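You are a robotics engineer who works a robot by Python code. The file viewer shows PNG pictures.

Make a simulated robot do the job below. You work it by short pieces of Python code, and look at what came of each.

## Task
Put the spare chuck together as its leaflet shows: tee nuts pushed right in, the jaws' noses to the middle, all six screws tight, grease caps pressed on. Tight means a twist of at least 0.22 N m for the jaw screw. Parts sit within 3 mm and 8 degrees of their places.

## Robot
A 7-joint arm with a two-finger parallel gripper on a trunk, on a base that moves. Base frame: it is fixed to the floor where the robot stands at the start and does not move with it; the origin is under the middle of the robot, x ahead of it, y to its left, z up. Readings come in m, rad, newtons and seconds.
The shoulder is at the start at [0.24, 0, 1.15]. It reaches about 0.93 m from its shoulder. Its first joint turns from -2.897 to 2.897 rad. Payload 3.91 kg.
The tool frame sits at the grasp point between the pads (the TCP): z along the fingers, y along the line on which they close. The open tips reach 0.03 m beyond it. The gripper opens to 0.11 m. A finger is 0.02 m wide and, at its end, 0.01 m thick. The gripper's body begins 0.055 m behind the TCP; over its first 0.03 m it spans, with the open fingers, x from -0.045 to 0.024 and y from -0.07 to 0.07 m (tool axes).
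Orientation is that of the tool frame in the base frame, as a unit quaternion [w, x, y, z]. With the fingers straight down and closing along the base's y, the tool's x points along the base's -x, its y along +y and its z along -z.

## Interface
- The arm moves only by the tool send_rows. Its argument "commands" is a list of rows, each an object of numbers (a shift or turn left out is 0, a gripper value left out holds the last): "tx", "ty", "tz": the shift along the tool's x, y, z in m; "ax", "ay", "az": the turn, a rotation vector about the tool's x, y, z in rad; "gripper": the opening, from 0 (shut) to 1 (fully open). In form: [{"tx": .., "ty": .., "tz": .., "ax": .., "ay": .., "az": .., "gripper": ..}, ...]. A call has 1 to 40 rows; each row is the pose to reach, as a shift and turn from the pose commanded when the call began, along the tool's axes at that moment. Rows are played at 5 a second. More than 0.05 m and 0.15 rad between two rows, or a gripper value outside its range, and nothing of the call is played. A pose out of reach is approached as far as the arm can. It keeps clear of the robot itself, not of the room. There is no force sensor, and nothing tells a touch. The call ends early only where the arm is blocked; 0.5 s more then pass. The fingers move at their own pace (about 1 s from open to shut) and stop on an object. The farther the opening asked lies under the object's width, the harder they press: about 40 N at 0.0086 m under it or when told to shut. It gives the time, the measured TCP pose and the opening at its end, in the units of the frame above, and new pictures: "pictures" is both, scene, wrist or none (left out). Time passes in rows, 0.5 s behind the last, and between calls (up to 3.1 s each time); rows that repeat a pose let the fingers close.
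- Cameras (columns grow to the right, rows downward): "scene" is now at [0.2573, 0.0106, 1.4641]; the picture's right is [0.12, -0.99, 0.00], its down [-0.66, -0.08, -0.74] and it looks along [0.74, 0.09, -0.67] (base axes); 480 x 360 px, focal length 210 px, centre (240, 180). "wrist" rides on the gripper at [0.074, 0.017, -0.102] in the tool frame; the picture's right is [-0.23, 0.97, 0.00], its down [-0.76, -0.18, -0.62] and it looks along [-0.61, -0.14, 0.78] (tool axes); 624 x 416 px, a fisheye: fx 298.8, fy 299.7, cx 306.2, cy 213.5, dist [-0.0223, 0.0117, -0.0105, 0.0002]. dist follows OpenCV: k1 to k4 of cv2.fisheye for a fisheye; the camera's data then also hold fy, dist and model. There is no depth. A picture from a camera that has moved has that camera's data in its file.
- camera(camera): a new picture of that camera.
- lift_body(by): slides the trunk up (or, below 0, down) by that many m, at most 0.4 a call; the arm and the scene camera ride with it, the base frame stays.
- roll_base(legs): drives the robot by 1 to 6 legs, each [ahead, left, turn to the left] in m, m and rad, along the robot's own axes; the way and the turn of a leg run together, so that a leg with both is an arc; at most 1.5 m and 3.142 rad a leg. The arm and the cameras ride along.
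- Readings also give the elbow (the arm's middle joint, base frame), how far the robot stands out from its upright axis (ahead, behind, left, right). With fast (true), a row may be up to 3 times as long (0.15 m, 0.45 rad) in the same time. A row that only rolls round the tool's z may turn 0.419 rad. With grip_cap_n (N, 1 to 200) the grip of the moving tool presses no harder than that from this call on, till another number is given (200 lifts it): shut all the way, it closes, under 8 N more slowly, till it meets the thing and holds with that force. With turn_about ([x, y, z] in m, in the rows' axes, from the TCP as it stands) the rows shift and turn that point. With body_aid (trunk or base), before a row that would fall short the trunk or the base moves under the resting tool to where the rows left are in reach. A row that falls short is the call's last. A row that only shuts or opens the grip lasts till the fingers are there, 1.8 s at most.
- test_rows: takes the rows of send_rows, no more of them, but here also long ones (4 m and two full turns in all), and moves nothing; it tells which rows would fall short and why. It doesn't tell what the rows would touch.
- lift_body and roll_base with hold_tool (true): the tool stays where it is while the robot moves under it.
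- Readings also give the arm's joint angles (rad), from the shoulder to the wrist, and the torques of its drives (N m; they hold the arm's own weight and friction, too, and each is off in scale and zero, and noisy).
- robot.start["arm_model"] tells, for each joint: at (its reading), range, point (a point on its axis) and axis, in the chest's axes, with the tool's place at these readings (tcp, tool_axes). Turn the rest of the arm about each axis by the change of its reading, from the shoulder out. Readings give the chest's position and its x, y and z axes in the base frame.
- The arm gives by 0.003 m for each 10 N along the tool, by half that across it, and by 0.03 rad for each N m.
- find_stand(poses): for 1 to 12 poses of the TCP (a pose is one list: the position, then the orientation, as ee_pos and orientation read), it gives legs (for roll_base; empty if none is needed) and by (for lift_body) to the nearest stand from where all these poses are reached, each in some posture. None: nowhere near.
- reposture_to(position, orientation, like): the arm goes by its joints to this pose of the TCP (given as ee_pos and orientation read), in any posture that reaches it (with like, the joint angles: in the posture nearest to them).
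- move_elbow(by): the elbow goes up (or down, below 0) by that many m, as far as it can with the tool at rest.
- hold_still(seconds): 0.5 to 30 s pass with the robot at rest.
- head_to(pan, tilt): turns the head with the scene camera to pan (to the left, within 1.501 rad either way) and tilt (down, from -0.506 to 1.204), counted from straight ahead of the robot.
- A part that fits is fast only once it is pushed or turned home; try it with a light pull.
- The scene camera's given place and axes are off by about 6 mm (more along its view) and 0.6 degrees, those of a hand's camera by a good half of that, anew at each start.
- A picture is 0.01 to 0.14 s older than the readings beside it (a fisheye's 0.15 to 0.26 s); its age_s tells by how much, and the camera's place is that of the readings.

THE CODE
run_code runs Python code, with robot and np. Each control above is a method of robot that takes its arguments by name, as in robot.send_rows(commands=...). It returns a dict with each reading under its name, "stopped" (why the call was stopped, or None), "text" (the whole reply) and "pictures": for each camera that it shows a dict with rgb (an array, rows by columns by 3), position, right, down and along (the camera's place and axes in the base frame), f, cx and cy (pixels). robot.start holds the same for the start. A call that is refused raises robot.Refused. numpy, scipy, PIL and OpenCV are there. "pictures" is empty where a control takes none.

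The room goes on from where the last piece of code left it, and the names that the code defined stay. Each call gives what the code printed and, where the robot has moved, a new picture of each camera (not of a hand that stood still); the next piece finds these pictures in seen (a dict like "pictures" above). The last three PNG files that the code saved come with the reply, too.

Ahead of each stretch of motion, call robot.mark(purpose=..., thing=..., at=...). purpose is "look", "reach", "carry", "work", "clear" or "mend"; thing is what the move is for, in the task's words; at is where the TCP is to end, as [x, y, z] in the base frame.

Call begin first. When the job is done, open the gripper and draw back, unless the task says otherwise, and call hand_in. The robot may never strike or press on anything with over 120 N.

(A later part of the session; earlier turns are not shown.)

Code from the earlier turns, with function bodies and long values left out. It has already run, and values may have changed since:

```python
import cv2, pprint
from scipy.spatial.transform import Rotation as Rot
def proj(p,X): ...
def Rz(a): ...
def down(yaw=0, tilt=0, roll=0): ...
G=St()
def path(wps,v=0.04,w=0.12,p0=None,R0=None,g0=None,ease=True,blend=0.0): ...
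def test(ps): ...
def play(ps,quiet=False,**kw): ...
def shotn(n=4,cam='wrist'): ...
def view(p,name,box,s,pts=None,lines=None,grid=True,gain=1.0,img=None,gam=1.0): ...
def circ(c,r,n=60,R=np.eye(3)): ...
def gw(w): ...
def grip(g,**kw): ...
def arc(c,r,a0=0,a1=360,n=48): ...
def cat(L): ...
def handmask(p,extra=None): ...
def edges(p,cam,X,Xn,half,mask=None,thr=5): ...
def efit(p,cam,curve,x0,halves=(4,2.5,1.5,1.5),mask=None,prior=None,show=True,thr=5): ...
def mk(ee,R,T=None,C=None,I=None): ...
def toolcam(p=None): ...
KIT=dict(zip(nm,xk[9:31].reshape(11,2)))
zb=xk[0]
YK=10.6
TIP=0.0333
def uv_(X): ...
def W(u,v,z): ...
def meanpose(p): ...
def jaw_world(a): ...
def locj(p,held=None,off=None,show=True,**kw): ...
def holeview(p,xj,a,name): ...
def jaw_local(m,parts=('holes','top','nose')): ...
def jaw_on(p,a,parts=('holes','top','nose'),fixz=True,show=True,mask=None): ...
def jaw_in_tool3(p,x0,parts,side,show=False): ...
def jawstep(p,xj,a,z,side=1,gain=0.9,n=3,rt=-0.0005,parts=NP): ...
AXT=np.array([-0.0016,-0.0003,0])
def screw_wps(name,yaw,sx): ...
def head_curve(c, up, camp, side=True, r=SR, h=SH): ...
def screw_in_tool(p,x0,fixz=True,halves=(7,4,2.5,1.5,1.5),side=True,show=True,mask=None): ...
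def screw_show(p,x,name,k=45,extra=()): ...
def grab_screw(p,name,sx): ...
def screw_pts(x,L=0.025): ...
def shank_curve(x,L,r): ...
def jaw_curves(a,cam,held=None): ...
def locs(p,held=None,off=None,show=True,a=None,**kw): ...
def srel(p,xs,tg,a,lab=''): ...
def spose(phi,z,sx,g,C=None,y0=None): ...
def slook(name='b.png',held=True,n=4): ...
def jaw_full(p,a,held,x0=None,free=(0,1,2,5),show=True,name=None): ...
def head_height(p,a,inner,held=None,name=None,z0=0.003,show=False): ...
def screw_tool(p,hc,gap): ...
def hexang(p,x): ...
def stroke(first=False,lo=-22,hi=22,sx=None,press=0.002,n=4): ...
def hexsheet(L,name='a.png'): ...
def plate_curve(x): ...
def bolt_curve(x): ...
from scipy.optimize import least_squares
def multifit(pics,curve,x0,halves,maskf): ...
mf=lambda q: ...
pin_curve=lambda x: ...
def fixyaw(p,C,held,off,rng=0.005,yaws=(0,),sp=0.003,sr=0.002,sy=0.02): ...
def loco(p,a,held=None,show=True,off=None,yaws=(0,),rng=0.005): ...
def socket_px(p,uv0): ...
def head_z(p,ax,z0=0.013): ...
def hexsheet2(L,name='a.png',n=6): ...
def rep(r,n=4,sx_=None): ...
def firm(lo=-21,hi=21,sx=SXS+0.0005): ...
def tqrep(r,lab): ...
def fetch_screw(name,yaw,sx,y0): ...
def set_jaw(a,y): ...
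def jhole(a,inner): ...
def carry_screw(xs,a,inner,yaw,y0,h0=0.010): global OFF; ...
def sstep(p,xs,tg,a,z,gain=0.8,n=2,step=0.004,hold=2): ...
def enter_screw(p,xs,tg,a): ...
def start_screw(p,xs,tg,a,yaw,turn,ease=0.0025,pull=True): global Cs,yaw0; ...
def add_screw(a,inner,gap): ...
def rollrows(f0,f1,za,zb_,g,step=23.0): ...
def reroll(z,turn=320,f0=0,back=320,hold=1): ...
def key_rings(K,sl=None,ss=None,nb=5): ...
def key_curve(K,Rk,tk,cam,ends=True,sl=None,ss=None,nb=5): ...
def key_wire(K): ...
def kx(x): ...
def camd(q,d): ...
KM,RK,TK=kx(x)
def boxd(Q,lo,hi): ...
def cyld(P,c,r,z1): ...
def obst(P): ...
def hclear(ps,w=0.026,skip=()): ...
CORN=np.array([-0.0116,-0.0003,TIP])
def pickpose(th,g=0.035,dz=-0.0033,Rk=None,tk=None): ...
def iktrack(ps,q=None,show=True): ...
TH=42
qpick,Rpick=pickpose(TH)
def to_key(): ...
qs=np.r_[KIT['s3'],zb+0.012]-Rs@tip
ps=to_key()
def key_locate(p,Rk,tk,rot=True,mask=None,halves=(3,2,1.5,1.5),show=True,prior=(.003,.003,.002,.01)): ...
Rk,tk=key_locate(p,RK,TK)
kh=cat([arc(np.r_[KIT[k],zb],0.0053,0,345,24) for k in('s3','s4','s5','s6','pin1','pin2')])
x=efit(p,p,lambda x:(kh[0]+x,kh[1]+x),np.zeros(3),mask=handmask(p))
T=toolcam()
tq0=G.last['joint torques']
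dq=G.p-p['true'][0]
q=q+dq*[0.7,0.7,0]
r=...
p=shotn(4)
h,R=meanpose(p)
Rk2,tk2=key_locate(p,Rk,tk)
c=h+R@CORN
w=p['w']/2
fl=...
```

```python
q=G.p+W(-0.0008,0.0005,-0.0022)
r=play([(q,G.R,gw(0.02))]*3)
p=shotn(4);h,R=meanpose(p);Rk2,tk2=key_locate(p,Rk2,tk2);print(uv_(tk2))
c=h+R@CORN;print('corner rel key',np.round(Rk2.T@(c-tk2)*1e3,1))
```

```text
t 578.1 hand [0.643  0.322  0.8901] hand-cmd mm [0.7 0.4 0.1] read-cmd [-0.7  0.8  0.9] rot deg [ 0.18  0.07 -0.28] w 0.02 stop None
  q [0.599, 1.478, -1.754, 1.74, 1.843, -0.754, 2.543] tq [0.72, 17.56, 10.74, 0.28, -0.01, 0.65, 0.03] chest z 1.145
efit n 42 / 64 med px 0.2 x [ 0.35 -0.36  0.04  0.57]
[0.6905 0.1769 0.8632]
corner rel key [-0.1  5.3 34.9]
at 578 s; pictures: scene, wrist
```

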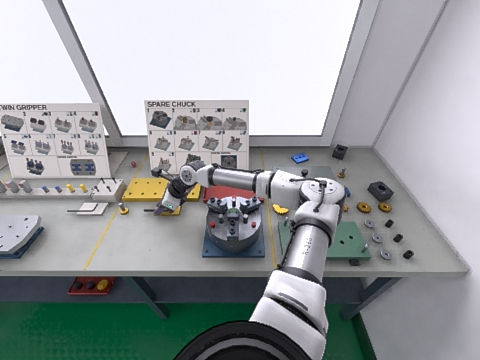

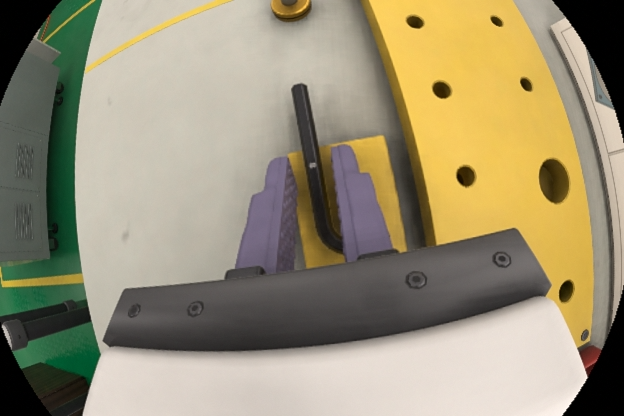

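```python
r=grip(0.0)
p=shotn(4);h,R=meanpose(p)
def key_in_tool(p,Rk,tk,halves=(4,3,2,1.5,1.5),prior=(.003,.001,.003,.05,.1,.2),show=True,ends=True,mask=None):
    T=toolcam();mask=handmask(p) if mask is None else mask;c=np.array([0,0,0.035])
    def pose(x):
        R_=Rk@Rot.from_rotvec(x[3:]).as_matrix();return R_,tk+Rk@c+x[:3]-R_@c
    x=np.zeros(6)
    for half in halves:
        X,Xn=key_curve(KM,*pose(x),T,ends);tg_,n,ok=edges(p,T,X,Xn,half,mask,3);L=len(X)
        def f(x):
            X=key_curve(KM,*pose(x),T,ends)[0]
            return np.r_[((proj(T,X[ok])-tg_[ok])*n[ok]).sum(1)/0.6 if len(X)==L else np.ones(ok.sum()),x/np.array(prior)]
        s=least_squares(f,x,x_scale=[1e-3]*3+[2e-2]*3,loss='cauchy',f_scale=max(.7,half/2.5));x=s.x
    R_,t_=pose(x)
    if show: print('key fit n',ok.sum(),'/',L,'med',np.round(np.median(np.abs(s.fun[:-6]))*.6,2),'d mm',np.round(x[:3]*1e3,1),'rot',np.degrees(x[3:]).round(1),'tip',np.round((t_+R_[:,2]*KM['LL'])*1e3,2))
    return R_,t_
Rkt,tkt=key_in_tool(p,R.T@Rk2,R.T@(tk2-h))
view(p,'a.png',(240,70,400,270),5,gam=0.6,lines=[proj(T,w@Rkt.T+tkt) for w in key_wire(KM)])
view(p,'b.png',(240,70,400,270),5,gam=0.6)
```

```text
t 578.9 hand [0.6435 0.3216 0.8901] hand-cmd mm [1.2 0.  0.1] read-cmd [-0.2  0.4  0.9] rot deg [ 0.23  0.   -0.3 ] w 0.0079 stop None
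  q [0.599, 1.478, -1.754, 1.74, 1.843, -0.752, 2.541] tq [0.42, 18.12, 9.63, 0.89, 0.01, 0.36, 0.06] chest z 1.145
key fit n 20 / 64 med 0.09 d mm [0.  0.4 0.8] rot [-0.1 -0.   0.7] tip [32.78 -0.16 67.2 ]
at 579 s; pictures: scene, wrist, a.png, b.png
```

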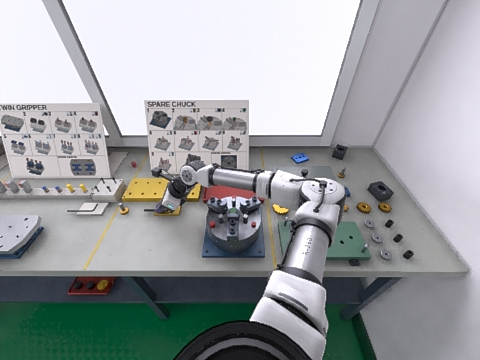

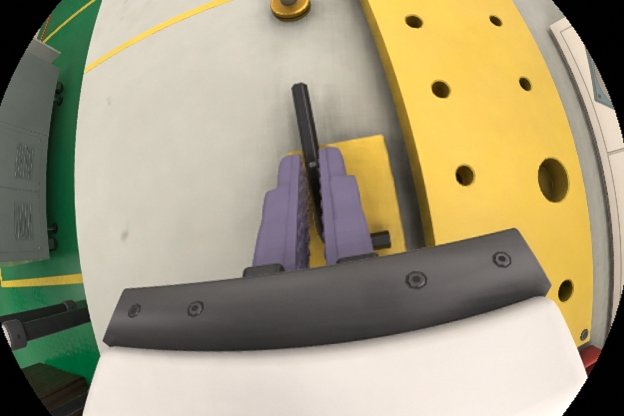

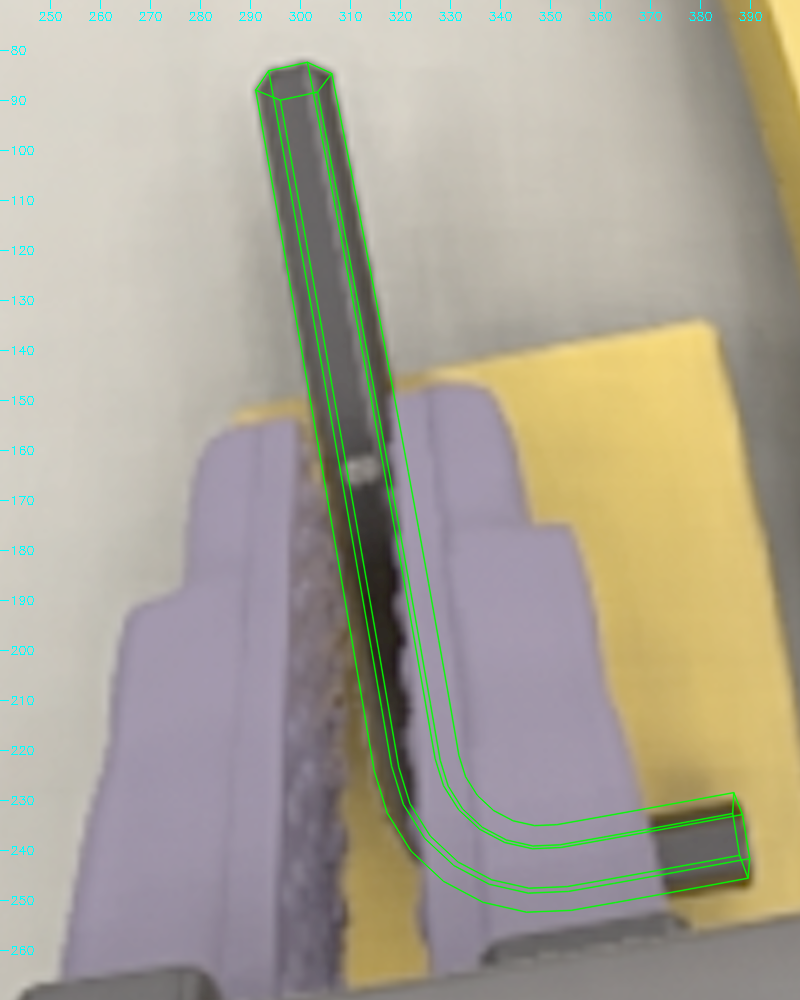

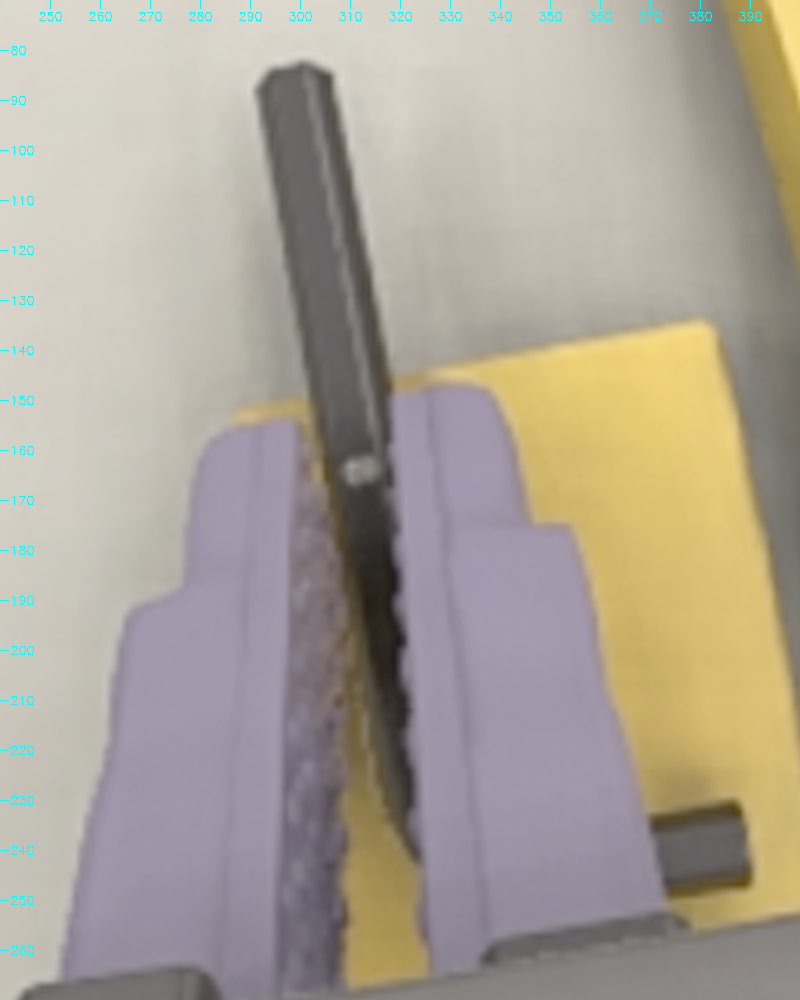

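```python
KPICK=dict(q=G.p.copy(),R=G.R.copy(),Rkt=Rkt.copy(),tkt=tkt.copy())
robot.mark(purpose='carry',thing='hex key',at=(qs-[0,0,0.03]).tolist())
q=G.p.copy()
r=play([(q+[0,0,0.004],G.R,0.0),(q+[0,0,0.011],G.R,0.0),(q+[0,0,0.018],G.R,0.0),(q+[0,0,0.018],G.R,0.0)])
p=shotn(4);h,R=meanpose(p)
Rkt,tkt=key_in_tool(p,Rkt,tkt)
view(p,'a.png',(240,70,400,270),5,gam=0.6,lines=[proj(T,w@Rkt.T+tkt) for w in key_wire(KM)])
```

```text
t 579.9 hand [0.643  0.3226 0.9081] hand-cmd mm [0.7 1.  0.1] read-cmd [0.5 1.  1.7] rot deg [ 0.15  0.06 -0.31] w 0.0079 stop None
  q [0.602, 1.499, -1.726, 1.752, 1.854, -0.775, 2.56] tq [0.36, 18.85, 11.53, 0.35, 0.01, 0.79, 0.09] chest z 1.1449
key fit n 20 / 64 med 0.09 d mm [ 0.  -0.1  0.3] rot [-0.2  0.   0.7] tip [32.68 -0.23 67.69]
at 580 s; pictures: scene, wrist, a.png
```

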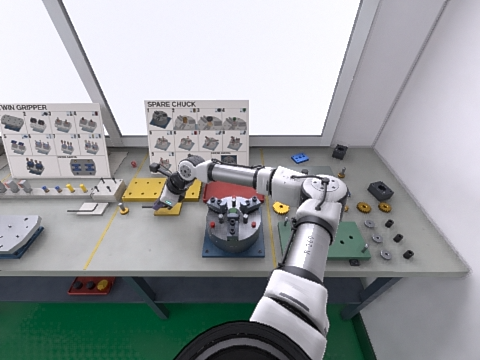

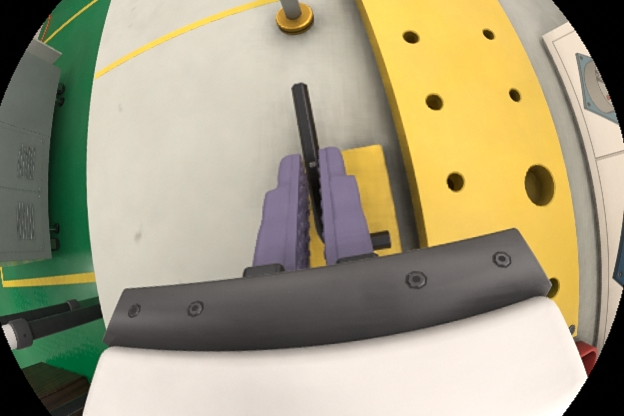

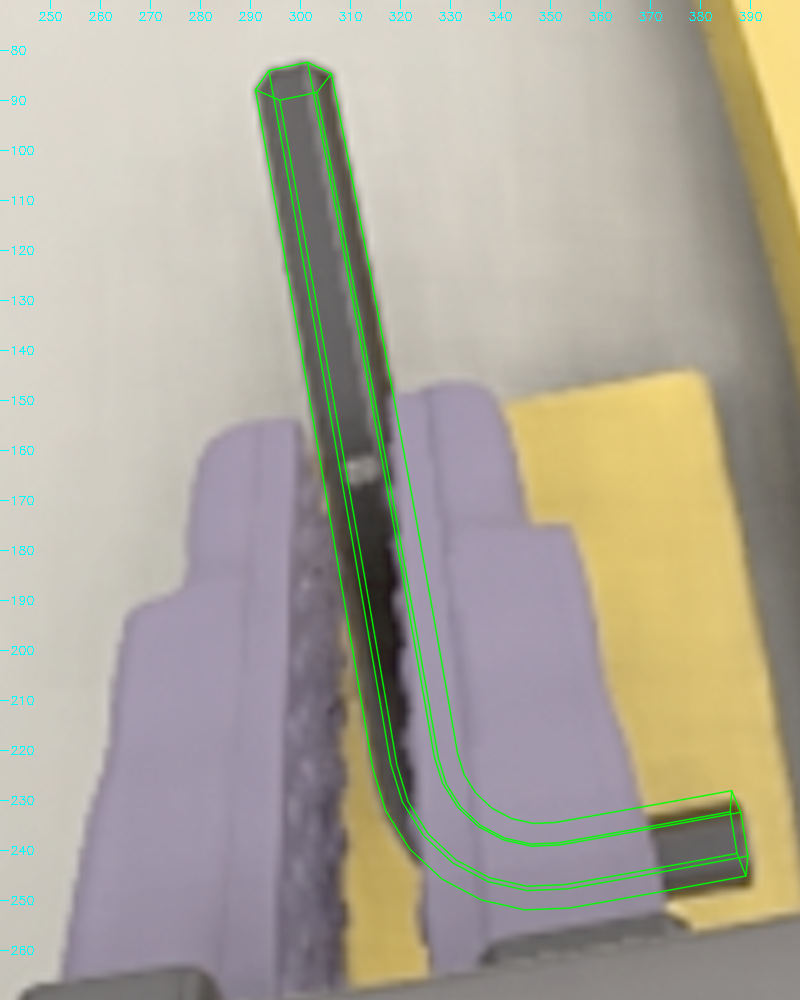

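```python
Rkt,tkt=KPICK['Rkt'],KPICK['tkt']+[0,0,-0.0002]
tip=tkt+Rkt[:,2]*KM['LL']
def upright(R,ax):
    d=R@ax;c=np.cross(d,[0,0,-1]);return Rot.from_rotvec(c/np.linalg.norm(c)*np.arcsin(np.linalg.norm(c))).as_matrix()@R
Rs=upright(down(YK,90-TH),Rkt[:,2]);HOLE=np.r_[KIT['s3'],zb]
qs=HOLE+[0,0,0.010]-Rs@tip
rv=Rot.from_matrix(G.R.T@Rs).as_rotvec();Rm=lambda s:G.R@Rot.from_rotvec(rv*s).as_matrix()
ps=path([(G.p+[0,0,0.03],Rm(0.1),None,0.02),(G.p*0.5+qs*0.5+[0,0,0.042],Rm(0.55)),(qs+[0,0,0.018],Rm(0.95)),(qs,Rs,None,0.008)],w=0.125,blend=0.8)
KP=key_rings(KM)[0].reshape(-1,3)@Rkt.T+tkt
print(len(ps),hclear(ps[1:],0.01),[round(min(d.min() for d in obst(q_+KP@R_.T).values())*1e3) for q_,R_,_ in ps])
r=test(ps);assert 'every row' in r['text']
r=play(ps+[ps[-1]]*2);print(uv_(r['elbow']))
p=shotn(4);h,R=meanpose(p);pk5=p
key_in_tool(p,Rkt,tkt)
view(p,'a.png',(220,30,400,210),6,gam=0.6,lines=[proj(T,w@Rkt.T+tkt) for w in key_wire(KM)]+[proj(p,circ(np.r_[KIT[k],zb],0.0053)) for k in('s2','s3','s4')])
```

```text
20 [(39, 'fing', 'pad'), (47, 'fing', 'kit'), (53, 'fing', 'table'), (71, 'body', 'jaw60'), (79, 'body', 'chuck'), (83, 'flange', 'jaw60')] [24, 36, 42, 42, 41, 40, 38, 38, 38, 39, 36, 31, 27, 25, 25, 25, 25, 20, 13, 10]
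every row is in reach
t 584.4 hand [0.693  0.3355 0.9466] hand-cmd mm [ 0.7  0.7 -1. ] read-cmd [-0.8  0.9 -0.4] rot deg [-0.1   0.1  -0.03] w 0.0079 stop None
  q [0.218, 1.876, -1.977, 1.871, 0.876, -1.251, 1.915] tq [0.47, 19.85, 9.92, -2.5, -0.94, -0.43, 0.03] chest z 1.1451
[ 0.5491 -0.1215  1.2415]
key fit n 20 / 64 med 0.11 d mm [-0.1 -0.1  0.3] rot [-0.2  0.1  1.1] tip [32.56 -0.2  67.39]
at 584 s; pictures: scene, wrist, a.png
```

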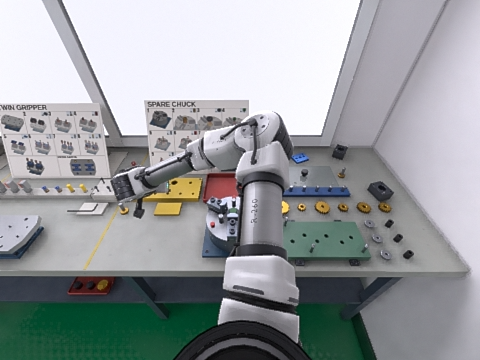

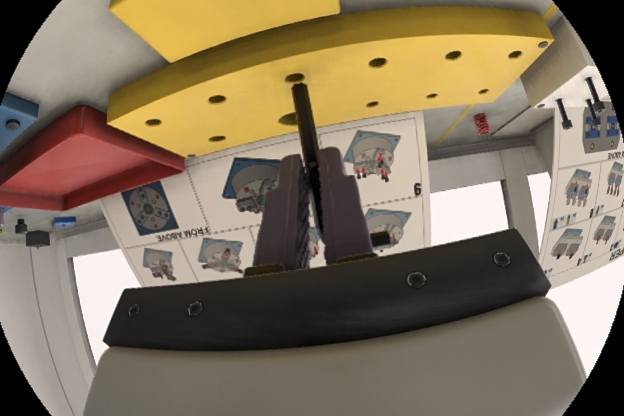

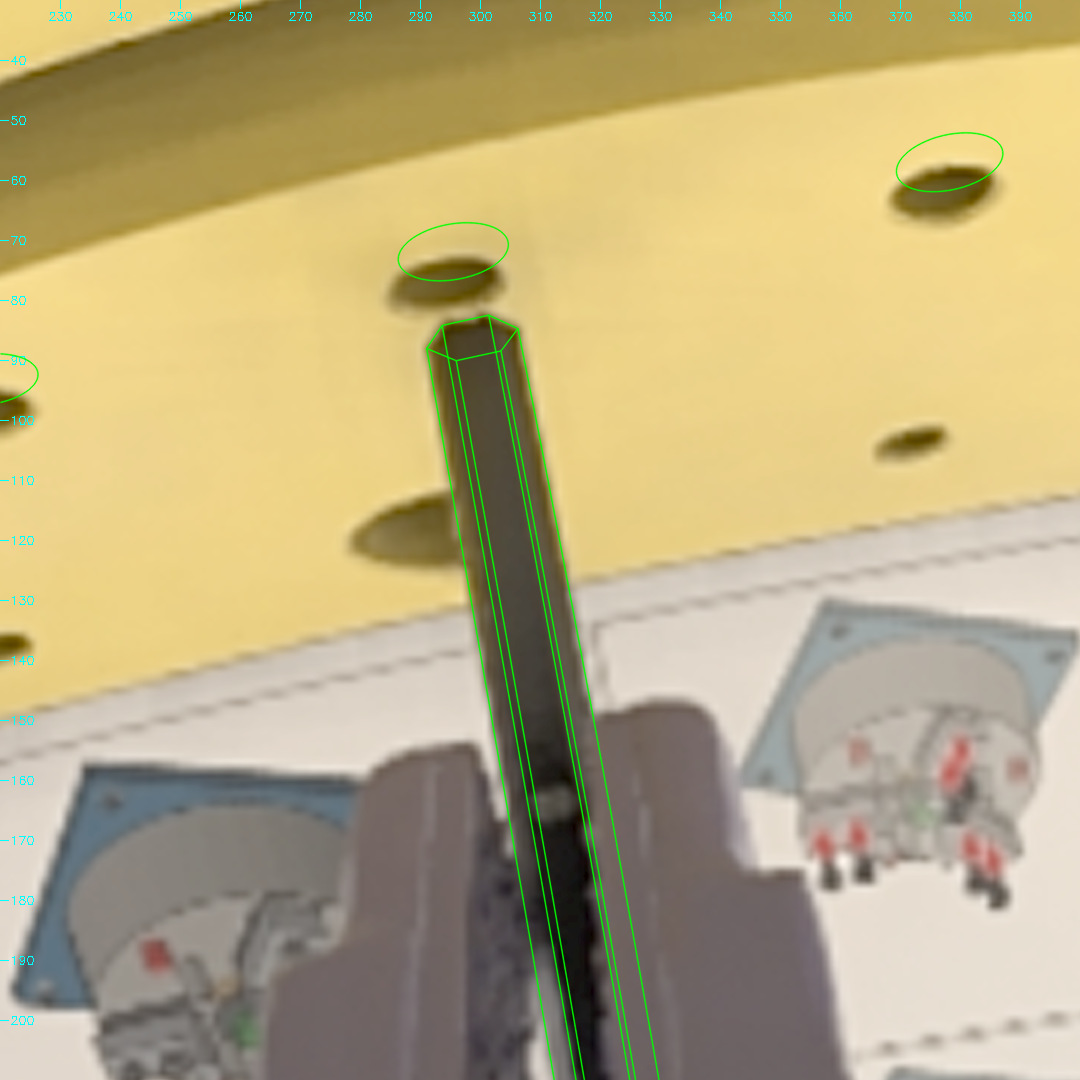

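```python
HR=dict(s1=.0053,s2=.0053,s3=.0053,s4=.0053,s5=.0053,s6=.0053,pin1=.0046,pin2=.0046,pin3=.0046,green=.0053)
def blob(p,uv,k=(16,10)):
    u,v=np.round(uv).astype(int);im=p['rgb'][v-k[1]:v+k[1]+1,u-k[0]:u+k[0]+1,:2].astype(float).mean(2);hi=np.percentile(im,75);lo=np.percentile(im,4)
    w=np.clip(((hi-im)/(hi-lo)-0.2)/0.4,0,1);n,lab=cv2.connectedComponents((w>0).astype(np.uint8));Y,X=np.mgrid[-k[1]:k[1]+1,-k[0]:k[0]+1]
    j=max(range(1,n),key=lambda j:(w*(lab==j)*np.exp(-(X**2+Y**2)/60)).sum());w=w*(lab==j)
    return np.array([u+(w*X).sum()/w.sum(),v+(w*Y).sum()/w.sum()])
def kitloc(p,names,off0=np.zeros(3),rs=0.004,show=True,k=(14,9)):
    h,R=p['rd'];X=np.array([np.r_[KIT[n],zb] for n in names]);uv0=proj(mk(h+off0,R),X);uv=np.array([blob(p,blob(p,q_,k),k) for q_ in uv0])
    cam=lambda x:mk(h+x[:3],Rot.from_rotvec(x[3:]).as_matrix()@R)
    s=least_squares(lambda x:np.r_[(proj(cam(x),X)-uv).ravel()/0.3,x[:3]/0.005,x[3:]/rs],np.r_[off0,0,0,0],x_scale=1e-3,loss='soft_l1');x=s.x
    if show: print('res px',np.round(s.fun[:-6].reshape(-1,2)*.3,1).tolist(),'off uvz',np.round(uv_(x[:3])*1e3,1),'rot',np.degrees(uv_(x[3:])).round(2))
    p['true']=(h+x[:3],Rot.from_rotvec(x[3:]).as_matrix()@R);p.update({k_:v_ for k_,v_ in cam(x).items() if k_ in('position','right','down','along')});return x
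for rs in (0.002,0.005,0.03):
    x=kitloc(p,['s1','s2','s4','s5','s6','pin1','pin2','pin3','green'],np.array([0,0,-0.002]),rs)
    h,R=p['true'];print('tip-hole',np.round(uv_(h+R@tip-HOLE)*1e3,1))
x=kitloc(p,['s1','s2','s4','s5','s6','pin1','pin2','pin3','green'],np.array([0,0,-0.002]),0.005)
view(p,'a.png',(120,20,560,180),2.8,gam=0.6,lines=[proj(p,circ(np.r_[KIT[k],zb],HR[k])) for k in HR])
view(p,'b.png',(270,55,330,105),16,gam=0.6,lines=[proj(p,circ(np.r_[KIT[k],zb],HR[k])) for k in HR])
```

```text
res px [[-0.1, -0.1], [-0.1, 0.1], [0.1, 0.2], [0.3, 0.1], [-0.1, 0.2], [-0.0, -0.3], [-0.2, -0.1], [-0.1, -0.3], [0.0, 0.0]] off uvz [-0.8  1.1 -2.3] rot [ 0.04  0.19 -0.15]
tip-hole [-0.4  1.5  6.5]
res px [[-0.0, -0.2], [-0.1, 0.1], [0.0, 0.1], [0.3, 0.0], [-0.1, 0.1], [0.0, -0.2], [-0.2, 0.1], [0.0, -0.2], [0.1, 0.1]] off uvz [-0.7  1.2 -2.2] rot [ 0.02  0.33 -0.2 ]
tip-hole [-0.4  1.5  6.6]
res px [[0.0, -0.2], [-0.1, 0.0], [-0.0, 0.1], [0.2, 0.0], [-0.1, 0.0], [0.0, -0.1], [-0.2, 0.1], [0.0, -0.1], [0.1, 0.2]] off uvz [-0.6  1.2 -2.1] rot [ 0.01  0.41 -0.22]
tip-hole [-0.4  1.6  6.6]
res px [[-0.0, -0.2], [-0.1, 0.1], [0.0, 0.1], [0.3, 0.0], [-0.1, 0.1], [0.0, -0.2], [-0.2, 0.1], [0.0, -0.2], [0.1, 0.1]] off uvz [-0.7  1.2 -2.2] rot [ 0.02  0.33 -0.2 ]
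at 584 s; pictures: a.png, b.png
```

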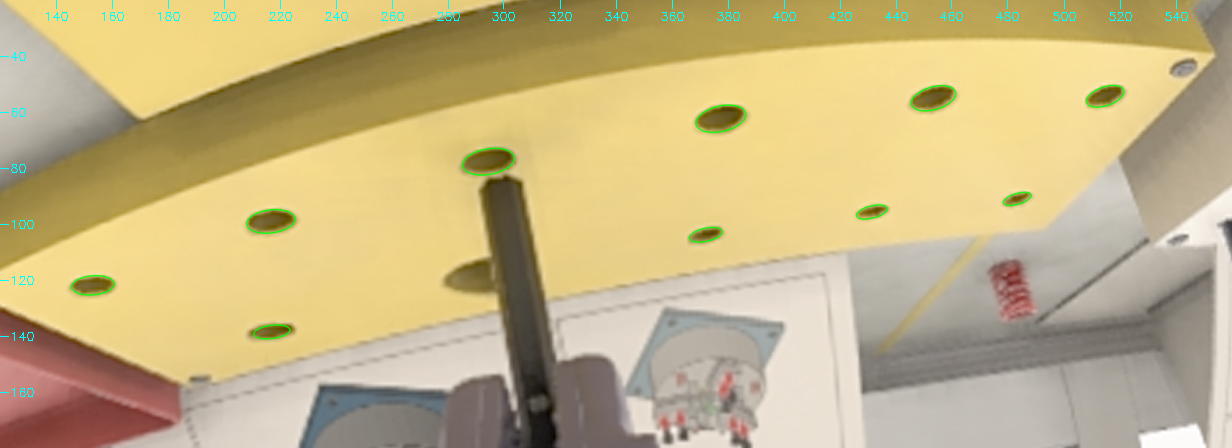

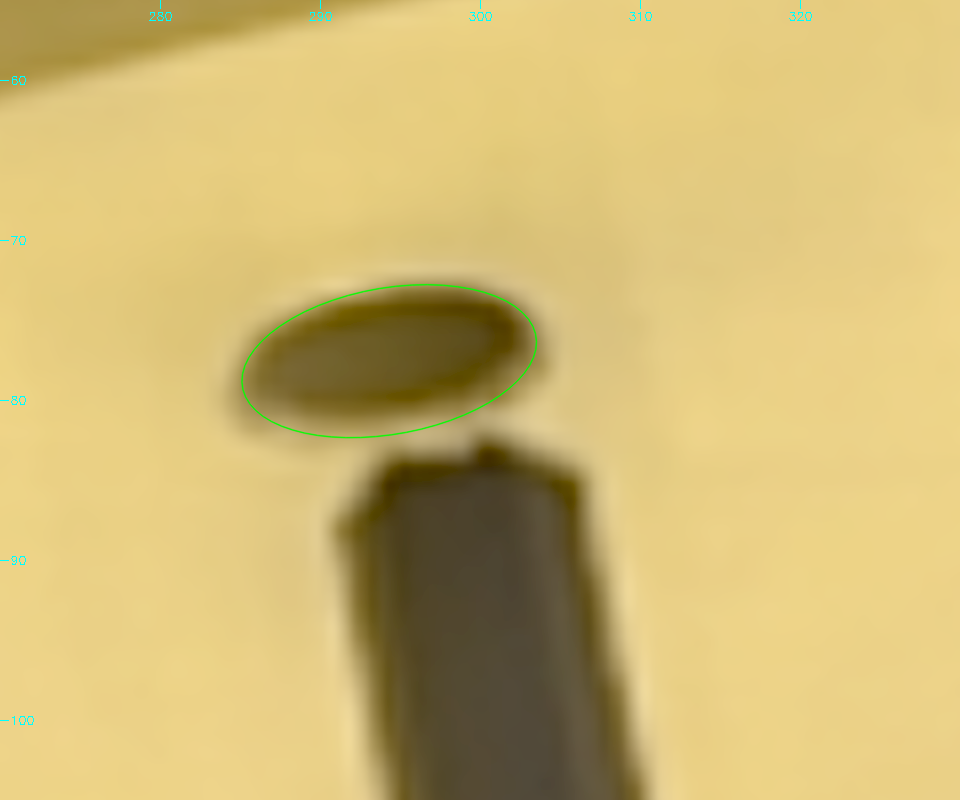

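```python
KN=['s1','s2','s4','s5','s6','pin1','pin2','pin3','green']
def kstep(p,z,gain=0.9,step=0.003,hold=2,names=None,bias=(0,0),n=3):
    h,R=p['true'];e=h+R@tip-HOLE-W(*bias,0);d=np.r_[-gain*e[:2],z-e[2]];k=max(1,int(np.ceil(abs(d[2])/step)));p0=G.p.copy();off=h-p['rd'][0]
    rr=play([(p0+np.r_[d[:2],d[2]*min(1,(i+1)/k)],G.R,G.g) for i in range(k+hold)],quiet=True)
    p=shotn(n);kitloc(p,KN if names is None else names,off,0.004,show=False);h,R=p['true'];p['e']=uv_(h+R@tip-HOLE)
    print('want',round(z*1e3,1),'tip-hole',np.round(p['e']*1e3,1),'read lag',np.round(uv_(rr['ee_pos']-G.p)*1e3,1),'tq',rr['joint torques'],'w',rr['grip_width'],rr['stopped']);return p
p=kstep(p,0.0018)
key_in_tool(p,Rkt,tkt)
view(p,'b.png',(270,60,330,110),16,gam=0.6,lines=[proj(p,circ(np.r_[KIT[k],zb],HR[k])) for k in HR]+[proj(T,w@Rkt.T+tkt) for w in key_wire(KM)[6:7]])
```

```text
want 1.8 tip-hole [-0.9  1.   2.1] read lag [ 0.1  0.3 -0.6] tq [0.76, 19.7, 9.67, -2.4, -0.98, -0.29, 0.03] w 0.0079 None
key fit n 20 / 64 med 0.2 d mm [ 0.4  0.2 -0. ] rot [ 0.1 -0.1 17.6] tip [33.24 -0.09 66.85]
at 585 s; pictures: scene, wrist, b.png
```

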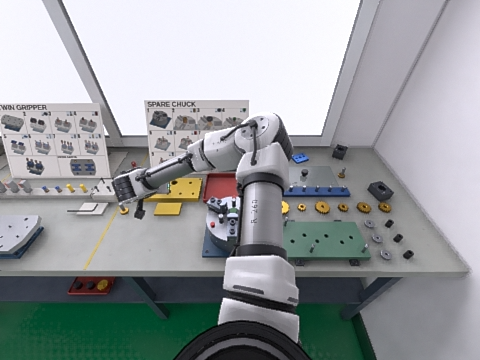

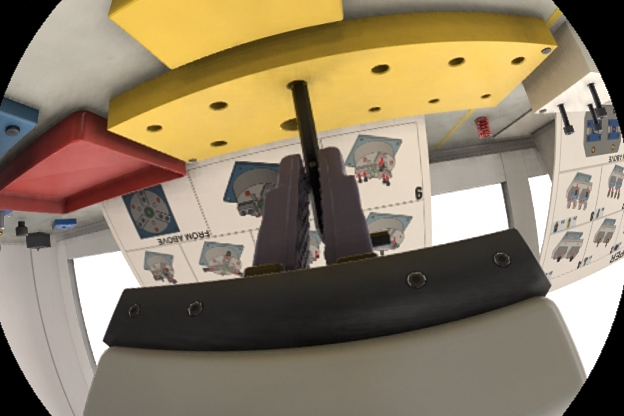

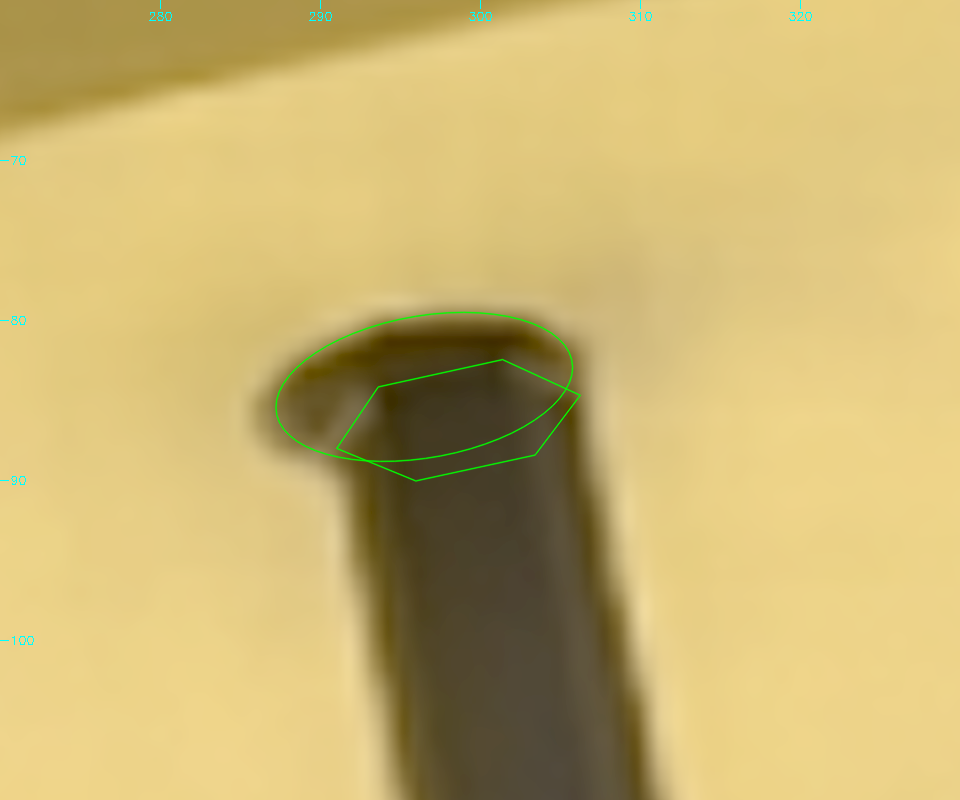

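```python
p=kstep(p,0.0012,gain=0.9)
if np.hypot(*p['e'][:2])<0.0008: p=kstep(p,-0.003,gain=0.6)
view(p,'b.png',(270,60,330,110),16,gam=0.6,lines=[proj(p,circ(np.r_[KIT[k],zb],HR[k])) for k in HR]+[proj(T,w@Rkt.T+tkt) for w in key_wire(KM)[6:7]])
```

```text
want 1.2 tip-hole [ 0.5 -0.2  1.2] read lag [ 1.1  0.4 -0.9] tq [0.56, 19.5, 9.89, -2.61, -0.98, -0.33, 0.04] w 0.0079 None
want -3.0 tip-hole [-0.3 -0.5 -1.8] read lag [-1.2  1.2  0.4] tq [0.45, 19.1, 9.96, -2.65, -1.09, -0.28, 0.07] w 0.0079 None
at 587 s; pictures: scene, wrist, b.png
```

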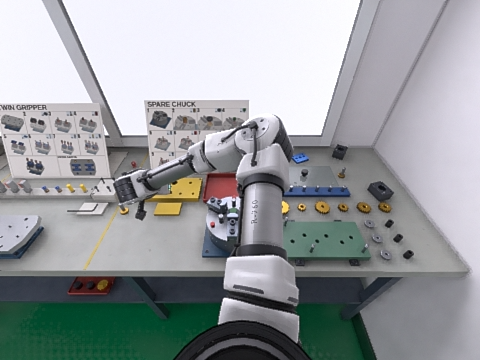

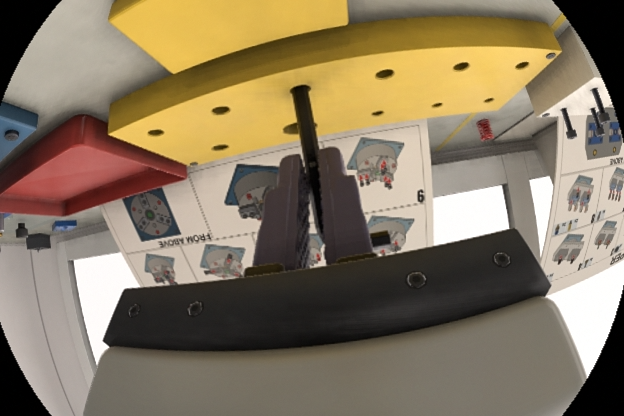

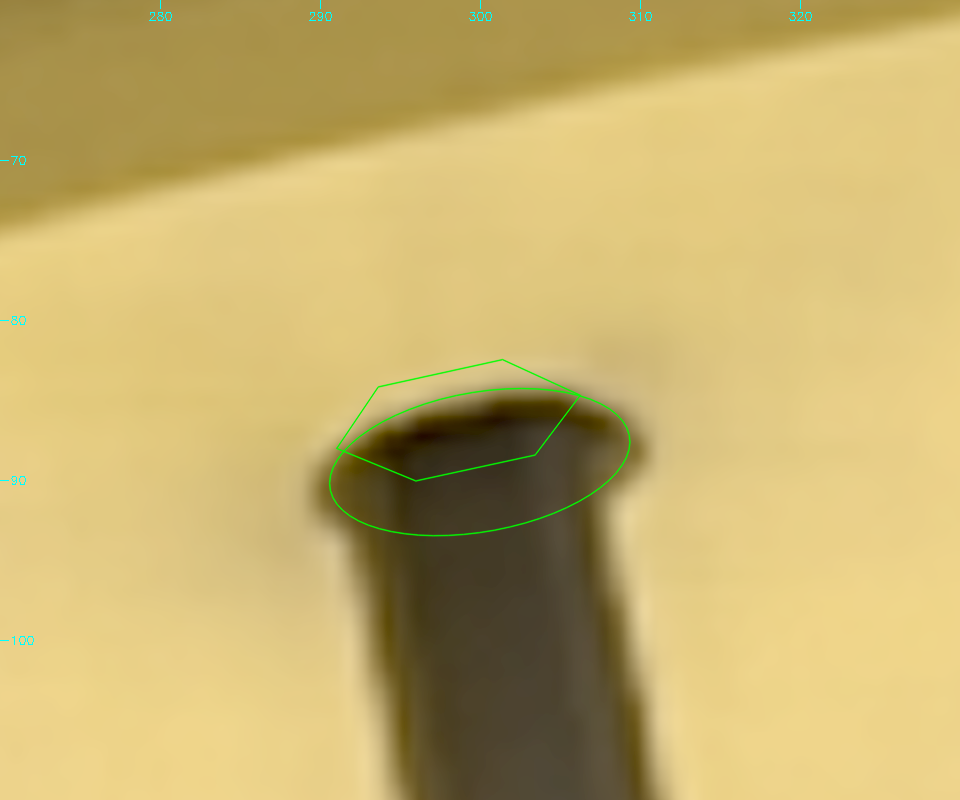

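```python
p=kstep(p,-0.0195,gain=0.5,step=0.004)
view(p,'b.png',(240,70,400,270),5,gam=0.6,lines=[proj(T,w@Rkt.T+tkt) for w in key_wire(KM)])
```

```text
want -19.5 tip-hole [ -0.1   0.6 -17.2] read lag [-0.1  2.3  2. ] tq [0.16, 17.25, 8.13, -1.15, -0.17, 0.1, 0.04] w 0.0079 None
at 588 s; pictures: scene, wrist, b.png
```

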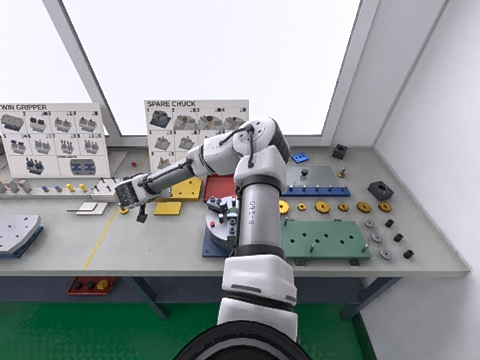

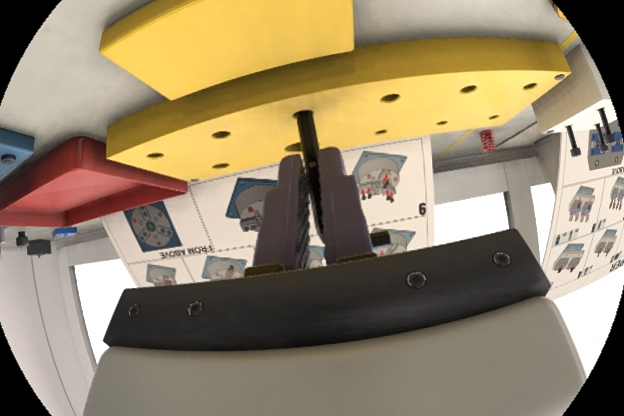

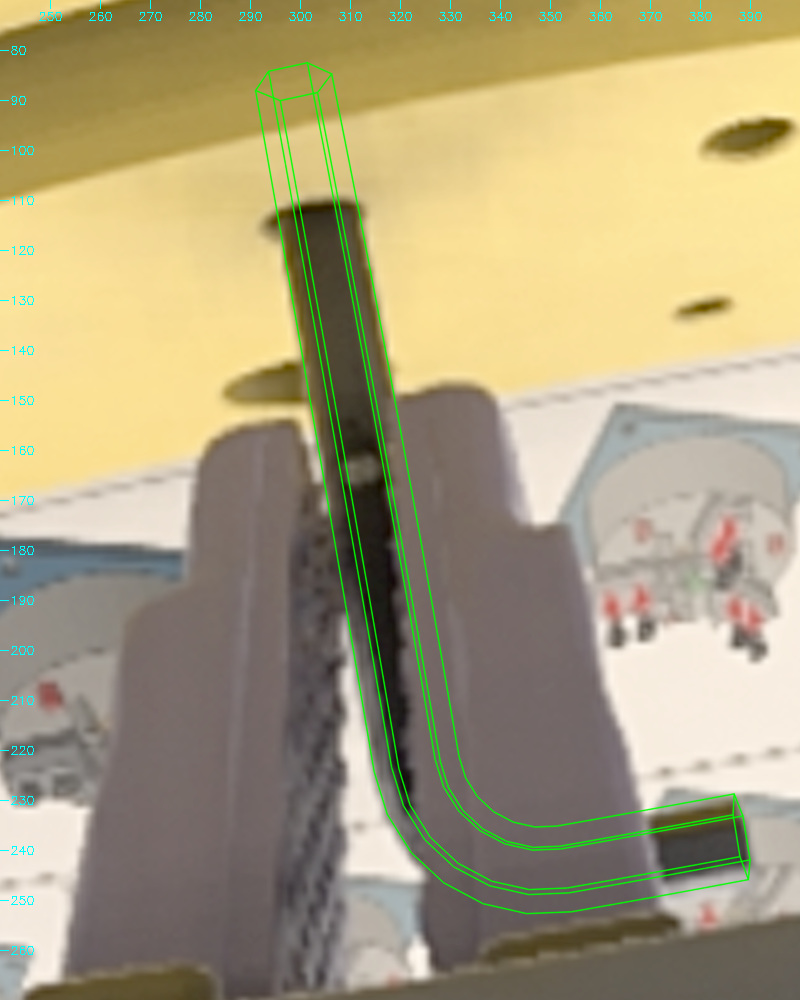

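```python
KSTAND=dict(q=G.p.copy(),R=G.R.copy())
robot.mark(purpose='clear',thing='hex key',at=(G.p-G.R[:,2]*0.04).tolist())
q=G.p+W(0,0.0008,0.0008)
r=play([(q,G.R,gw(0.009)),(q,G.R,gw(0.014)),(q,G.R,gw(0.02)),(q,G.R,gw(0.028))],quiet=True);r=grip(gw(0.028))
off=p['true'][0]-p['rd'][0];p=shotn(4);kitloc(p,['s1','s2','s4','s5','s6','pin2','pin3','green'],off,0.004);h,R=p['true'];pk6=p
view(p,'b.png',(240,70,400,270),5,gam=0.6,lines=[proj(T,w@Rkt.T+tkt) for w in key_wire(KM)])
```

```text
t 590.2 hand [0.6947 0.3353 0.9199] hand-cmd mm [ 1.2  1.5 -0.9] read-cmd [-0.9  0.8  0.7] rot deg [-0.09  0.07 -0.26] w 0.0276 stop None
  q [0.204, 1.838, -2.016, 1.857, 0.829, -1.243, 1.944] tq [0.65, 19.37, 9.82, -2.27, -0.91, -0.34, 0.02] chest z 1.1445
res px [[0.0, -0.1], [-0.1, 0.0], [-0.0, 0.1], [0.1, 0.1], [-0.0, 0.1], [-0.2, -0.1], [0.1, -0.1], [0.0, 0.1]] off uvz [-1.6  0.9 -1.2] rot [ 0.    0.22 -0.03]
at 590 s; pictures: scene, wrist, b.png
```

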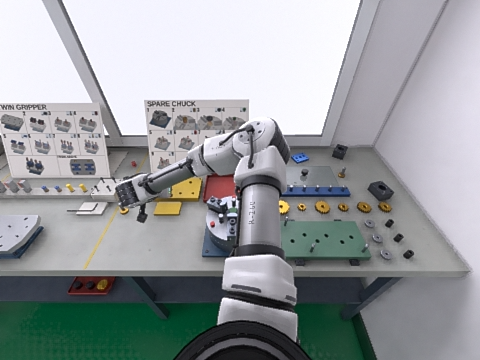

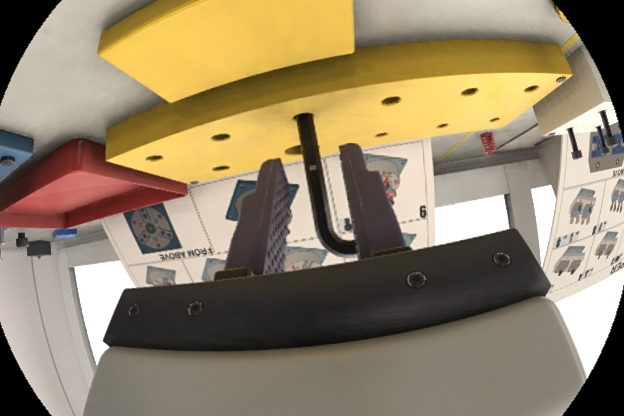

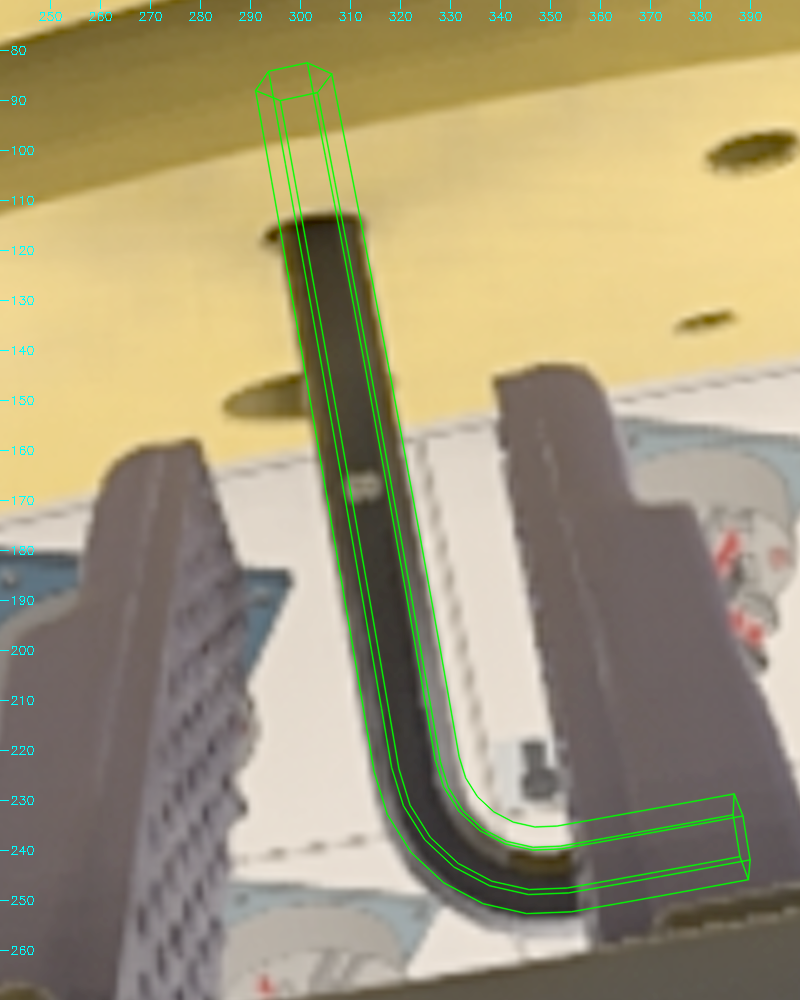

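```python
def blockmask(p,hole,depth=0.03):
    m=np.zeros((416,624),np.uint8);P=np.vstack([circ(hole+[0,0,0.002],0.008,20),circ(hole-[0,0,depth],0.008,20)]);cv2.fillConvexPoly(m,cv2.convexHull(proj(p,P).astype(np.int32)),1);return m
def key_stand(p,Rk,tk,halves=(4,3,2,1.5,1.5),show=True,prior=(.0008,.0008,.003,.03,.03,.1)):
    mask=handmask(p)|blockmask(p,HOLE);c=np.array([0,0,KM['LL']-0.012])
    def pose(x):
        R_=Rk@Rot.from_rotvec(x[3:]).as_matrix();return R_,tk+Rk@c+x[:3]-R_@c
    x=np.zeros(6)
    for half in halves:
        X,Xn=key_curve(KM,*pose(x),p,'short');tg_,n,ok=edges(p,p,X,Xn,half,mask,3);L=len(X)
        def f(x):
            X=key_curve(KM,*pose(x),p,'short')[0]
            return np.r_[((proj(p,X[ok])-tg_[ok])*n[ok]).sum(1)/0.6 if len(X)==L else np.ones(ok.sum()),x/np.array(prior)]
        s=least_squares(f,x,x_scale=[1e-3]*3+[2e-2]*3,loss='cauchy',f_scale=max(.7,half/2.5));x=s.x
    R_,t_=pose(x)
    if show: print('stand fit n',ok.sum(),'/',L,'med',np.round(np.median(np.abs(s.fun[:-6]))*.6,2),'corner',np.round(uv_(t_-HOLE)*1e3,1),'axis',uv_(R_[:,2]).round(3),'short',uv_(R_[:,0]).round(3))
    return R_,t_
RKS,TKS=key_stand(p,R@Rkt,h+R@tkt+[0,0,0.0017])
KC=np.array([AXT[0],-0.0003,-0.012])   # where the key's corner shall sit in the tool frame
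def regrip_pose(Rk,tk): return tk-Rk@KC,Rk   # key axes = tool axes
qg,Rg=regrip_pose(down(YK-90),TKS);print(uv_(qg))
ps=path([(G.p-G.R[:,2]*0.028,None,None,0.012),(W(0.712,0.2,0.985),down(-14,29),None,0.025),(W(0.752,0.2,1.006),down(-58,8),None,0.025),(qg+[0,0,0.062],Rg,None,0.02),(qg+[0,0,0.05],Rg,None,0.012)],w=0.14,blend=0.6)
from scipy.spatial import cKDTree
KW=key_rings(KM,np.linspace(0.09,0.013,40),np.linspace(0.013,0.0312,10),10)[0].reshape(-1,3)@RKS.T+TKS
def finger_boxd(P,w):
    return np.min([boxd(P*[1,s,1],(-0.0116,w/2,0.008),(0.0084,w/2+0.012,TIP)) for s in(1,-1)]+[boxd(P*[1,s,1],(-0.0116,w/2,-0.055),(0.0084,w/2+0.02,0.012)) for s in(1,-1)],0)
print(len(ps),[round(finger_boxd((KW-q_)@R_,0.028).min()*1e3) for q_,R_,_ in ps],hclear(ps,0.028));r=test(ps);o=iktrack(ps)
```

```text
stand fit n 31 / 58 med 0.11 corner [ 0.7  0.6 73.2] axis [-0.002 -0.002 -1.   ] short [ 0.024  1.    -0.002]
[0.7706 0.2038 0.9295]
18 [8, 11, 15, 14, 15, 19, 25, 25, 23, 23, 22, 22, 25, 24, 20, 18, 13, 11] [(27, 'fing', 'kit'), (43, 'fing', 'pad'), (50, 'fing', 'table'), (64, 'cam', 'table'), (71, 'body', 'stem'), (79, 'cam', 'pad')]
every row is in reach
q end [ 0.14  1.71 -1.66  1.19  1.73 -1.54  2.62] min [ 0.12  1.71 -2.01  1.19  0.83 -1.62  1.95] max [ 0.22  1.89 -1.66  1.93  1.74 -1.25  2.62] elbow [ 0.561 -0.091  1.191]
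at 590 s; pictures: scene, wrist
```

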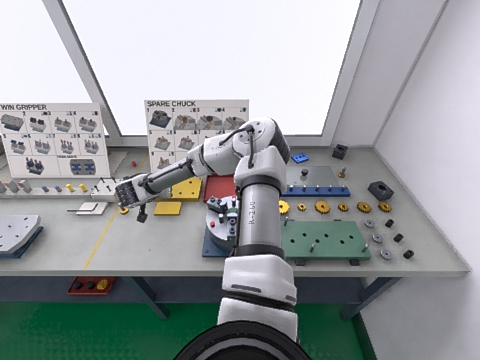

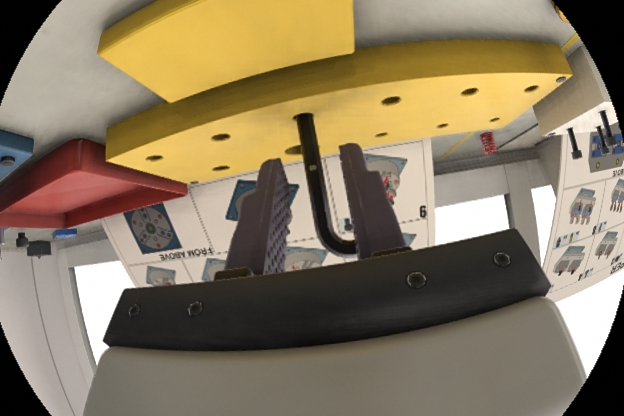

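```python
robot.mark(purpose='reach',thing='hex key',at=qg.tolist())
r=play(ps+[ps[-1]]*2)
p=shotn(4);meanpose(p);kitloc(p,['s4','s5','s6','pin1','pin2','disc'][:5],np.zeros(3),0.003,k=(12,12));h,R=p['true'];pk7=p
view(p,'b.png',(230,60,410,240),5,gam=0.6,lines=[proj(p,w@RKS.T+TKS) for w in key_wire(KM)])
```

```text
t 594.3 hand [0.7203 0.3435 0.9796] hand-cmd mm [0.4 1.5 0.1] read-cmd [ 0.2 -0.3  1.7] rot deg [ 0.08  0.01 -0.24] w 0.0276 stop None
  q [0.134, 1.709, -1.662, 1.189, 1.733, -1.538, 2.627] tq [0.41, 22.89, 9.81, -1.45, -0.29, 0.09, 0.06] chest z 1.1453
Traceback (most recent call last):
  File "code232", line 3, in <module>
    p=shotn(4);meanpose(p);kitloc(p,['s4','s5','s6','pin1','pin2','disc'][:5],np.zeros(3),0.003,k=(12,12));h,R=p['true'];pk7=p
                           ~~~~~~^^^^^^^^^^^^^^^^^^^^^^^^^^^^^^^^^^^^^^^^^^^^^^^^^^^^^^^^^^^^^^^^^^^^^^^^^
  File "code226", line 8, in kitloc
    h,R=p['rd'];X=np.array([np.r_[KIT[n],zb] for n in names]);uv0=proj(mk(h+off0,R),X);uv=np.array([blob(p,blob(p,q_,k),k) for q_ in uv0])
                                                                                                           ~~~~^^^^^^^^
  File "code226", line 3, in blob
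    u,v=np.round(uv).astype(int);im=p['rgb'][v-k[1]:v+k[1]+1,u-k[0]:u+k[0]+1,:2].astype(float).mean(2);hi=np.percentile(im,75);lo=np.percentile(im,4)
                                                                                                          ~~~~~~~~~~~~~^^^^^^^
IndexError: index -1 is out of bounds for axis 0 with size 0
at 594 s; pictures: scene, wrist
```

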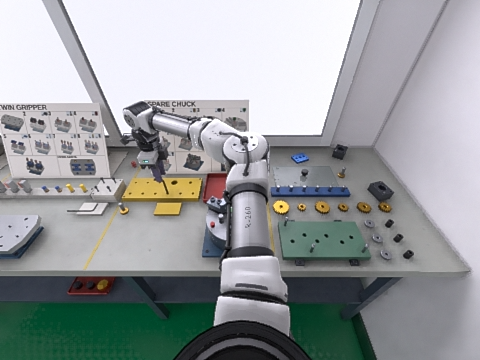

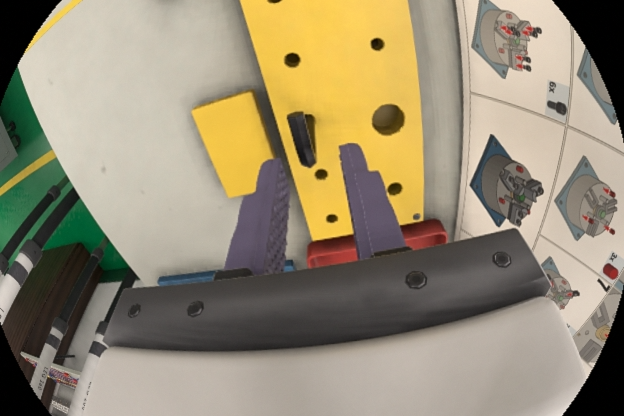

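```python
p=shotn(4);meanpose(p);kitloc(p,['s1','s2','s4','pin1','green'],np.zeros(3),0.003,k=(9,9));h,R=p['true'];pk7=p
RKS2,TKS2=key_stand(p,RKS,TKS,halves=(5,3,2,1.5,1.5))
view(p,'b.png',(260,90,350,190),10,gam=0.5,lines=[proj(p,w@RKS2.T+TKS2) for w in key_wire(KM)]+[proj(p,circ(HOLE,0.0053))])
view(p,'a.png',(260,90,350,190),10,gam=0.5)
```

```text
res px [[-0.3, 0.0], [0.0, 0.2], [0.0, -0.3], [-0.2, 0.3], [0.7, -0.2]] off uvz [2.1 2.2 0.9] rot [-0.02  0.01  0.02]
stand fit n 35 / 58 med 0.3 corner [ 0.2  0.6 72. ] axis [ 0.002 -0.002 -1.   ] short [ 0.006  1.    -0.002]
at 594 s; pictures: b.png, a.png
```

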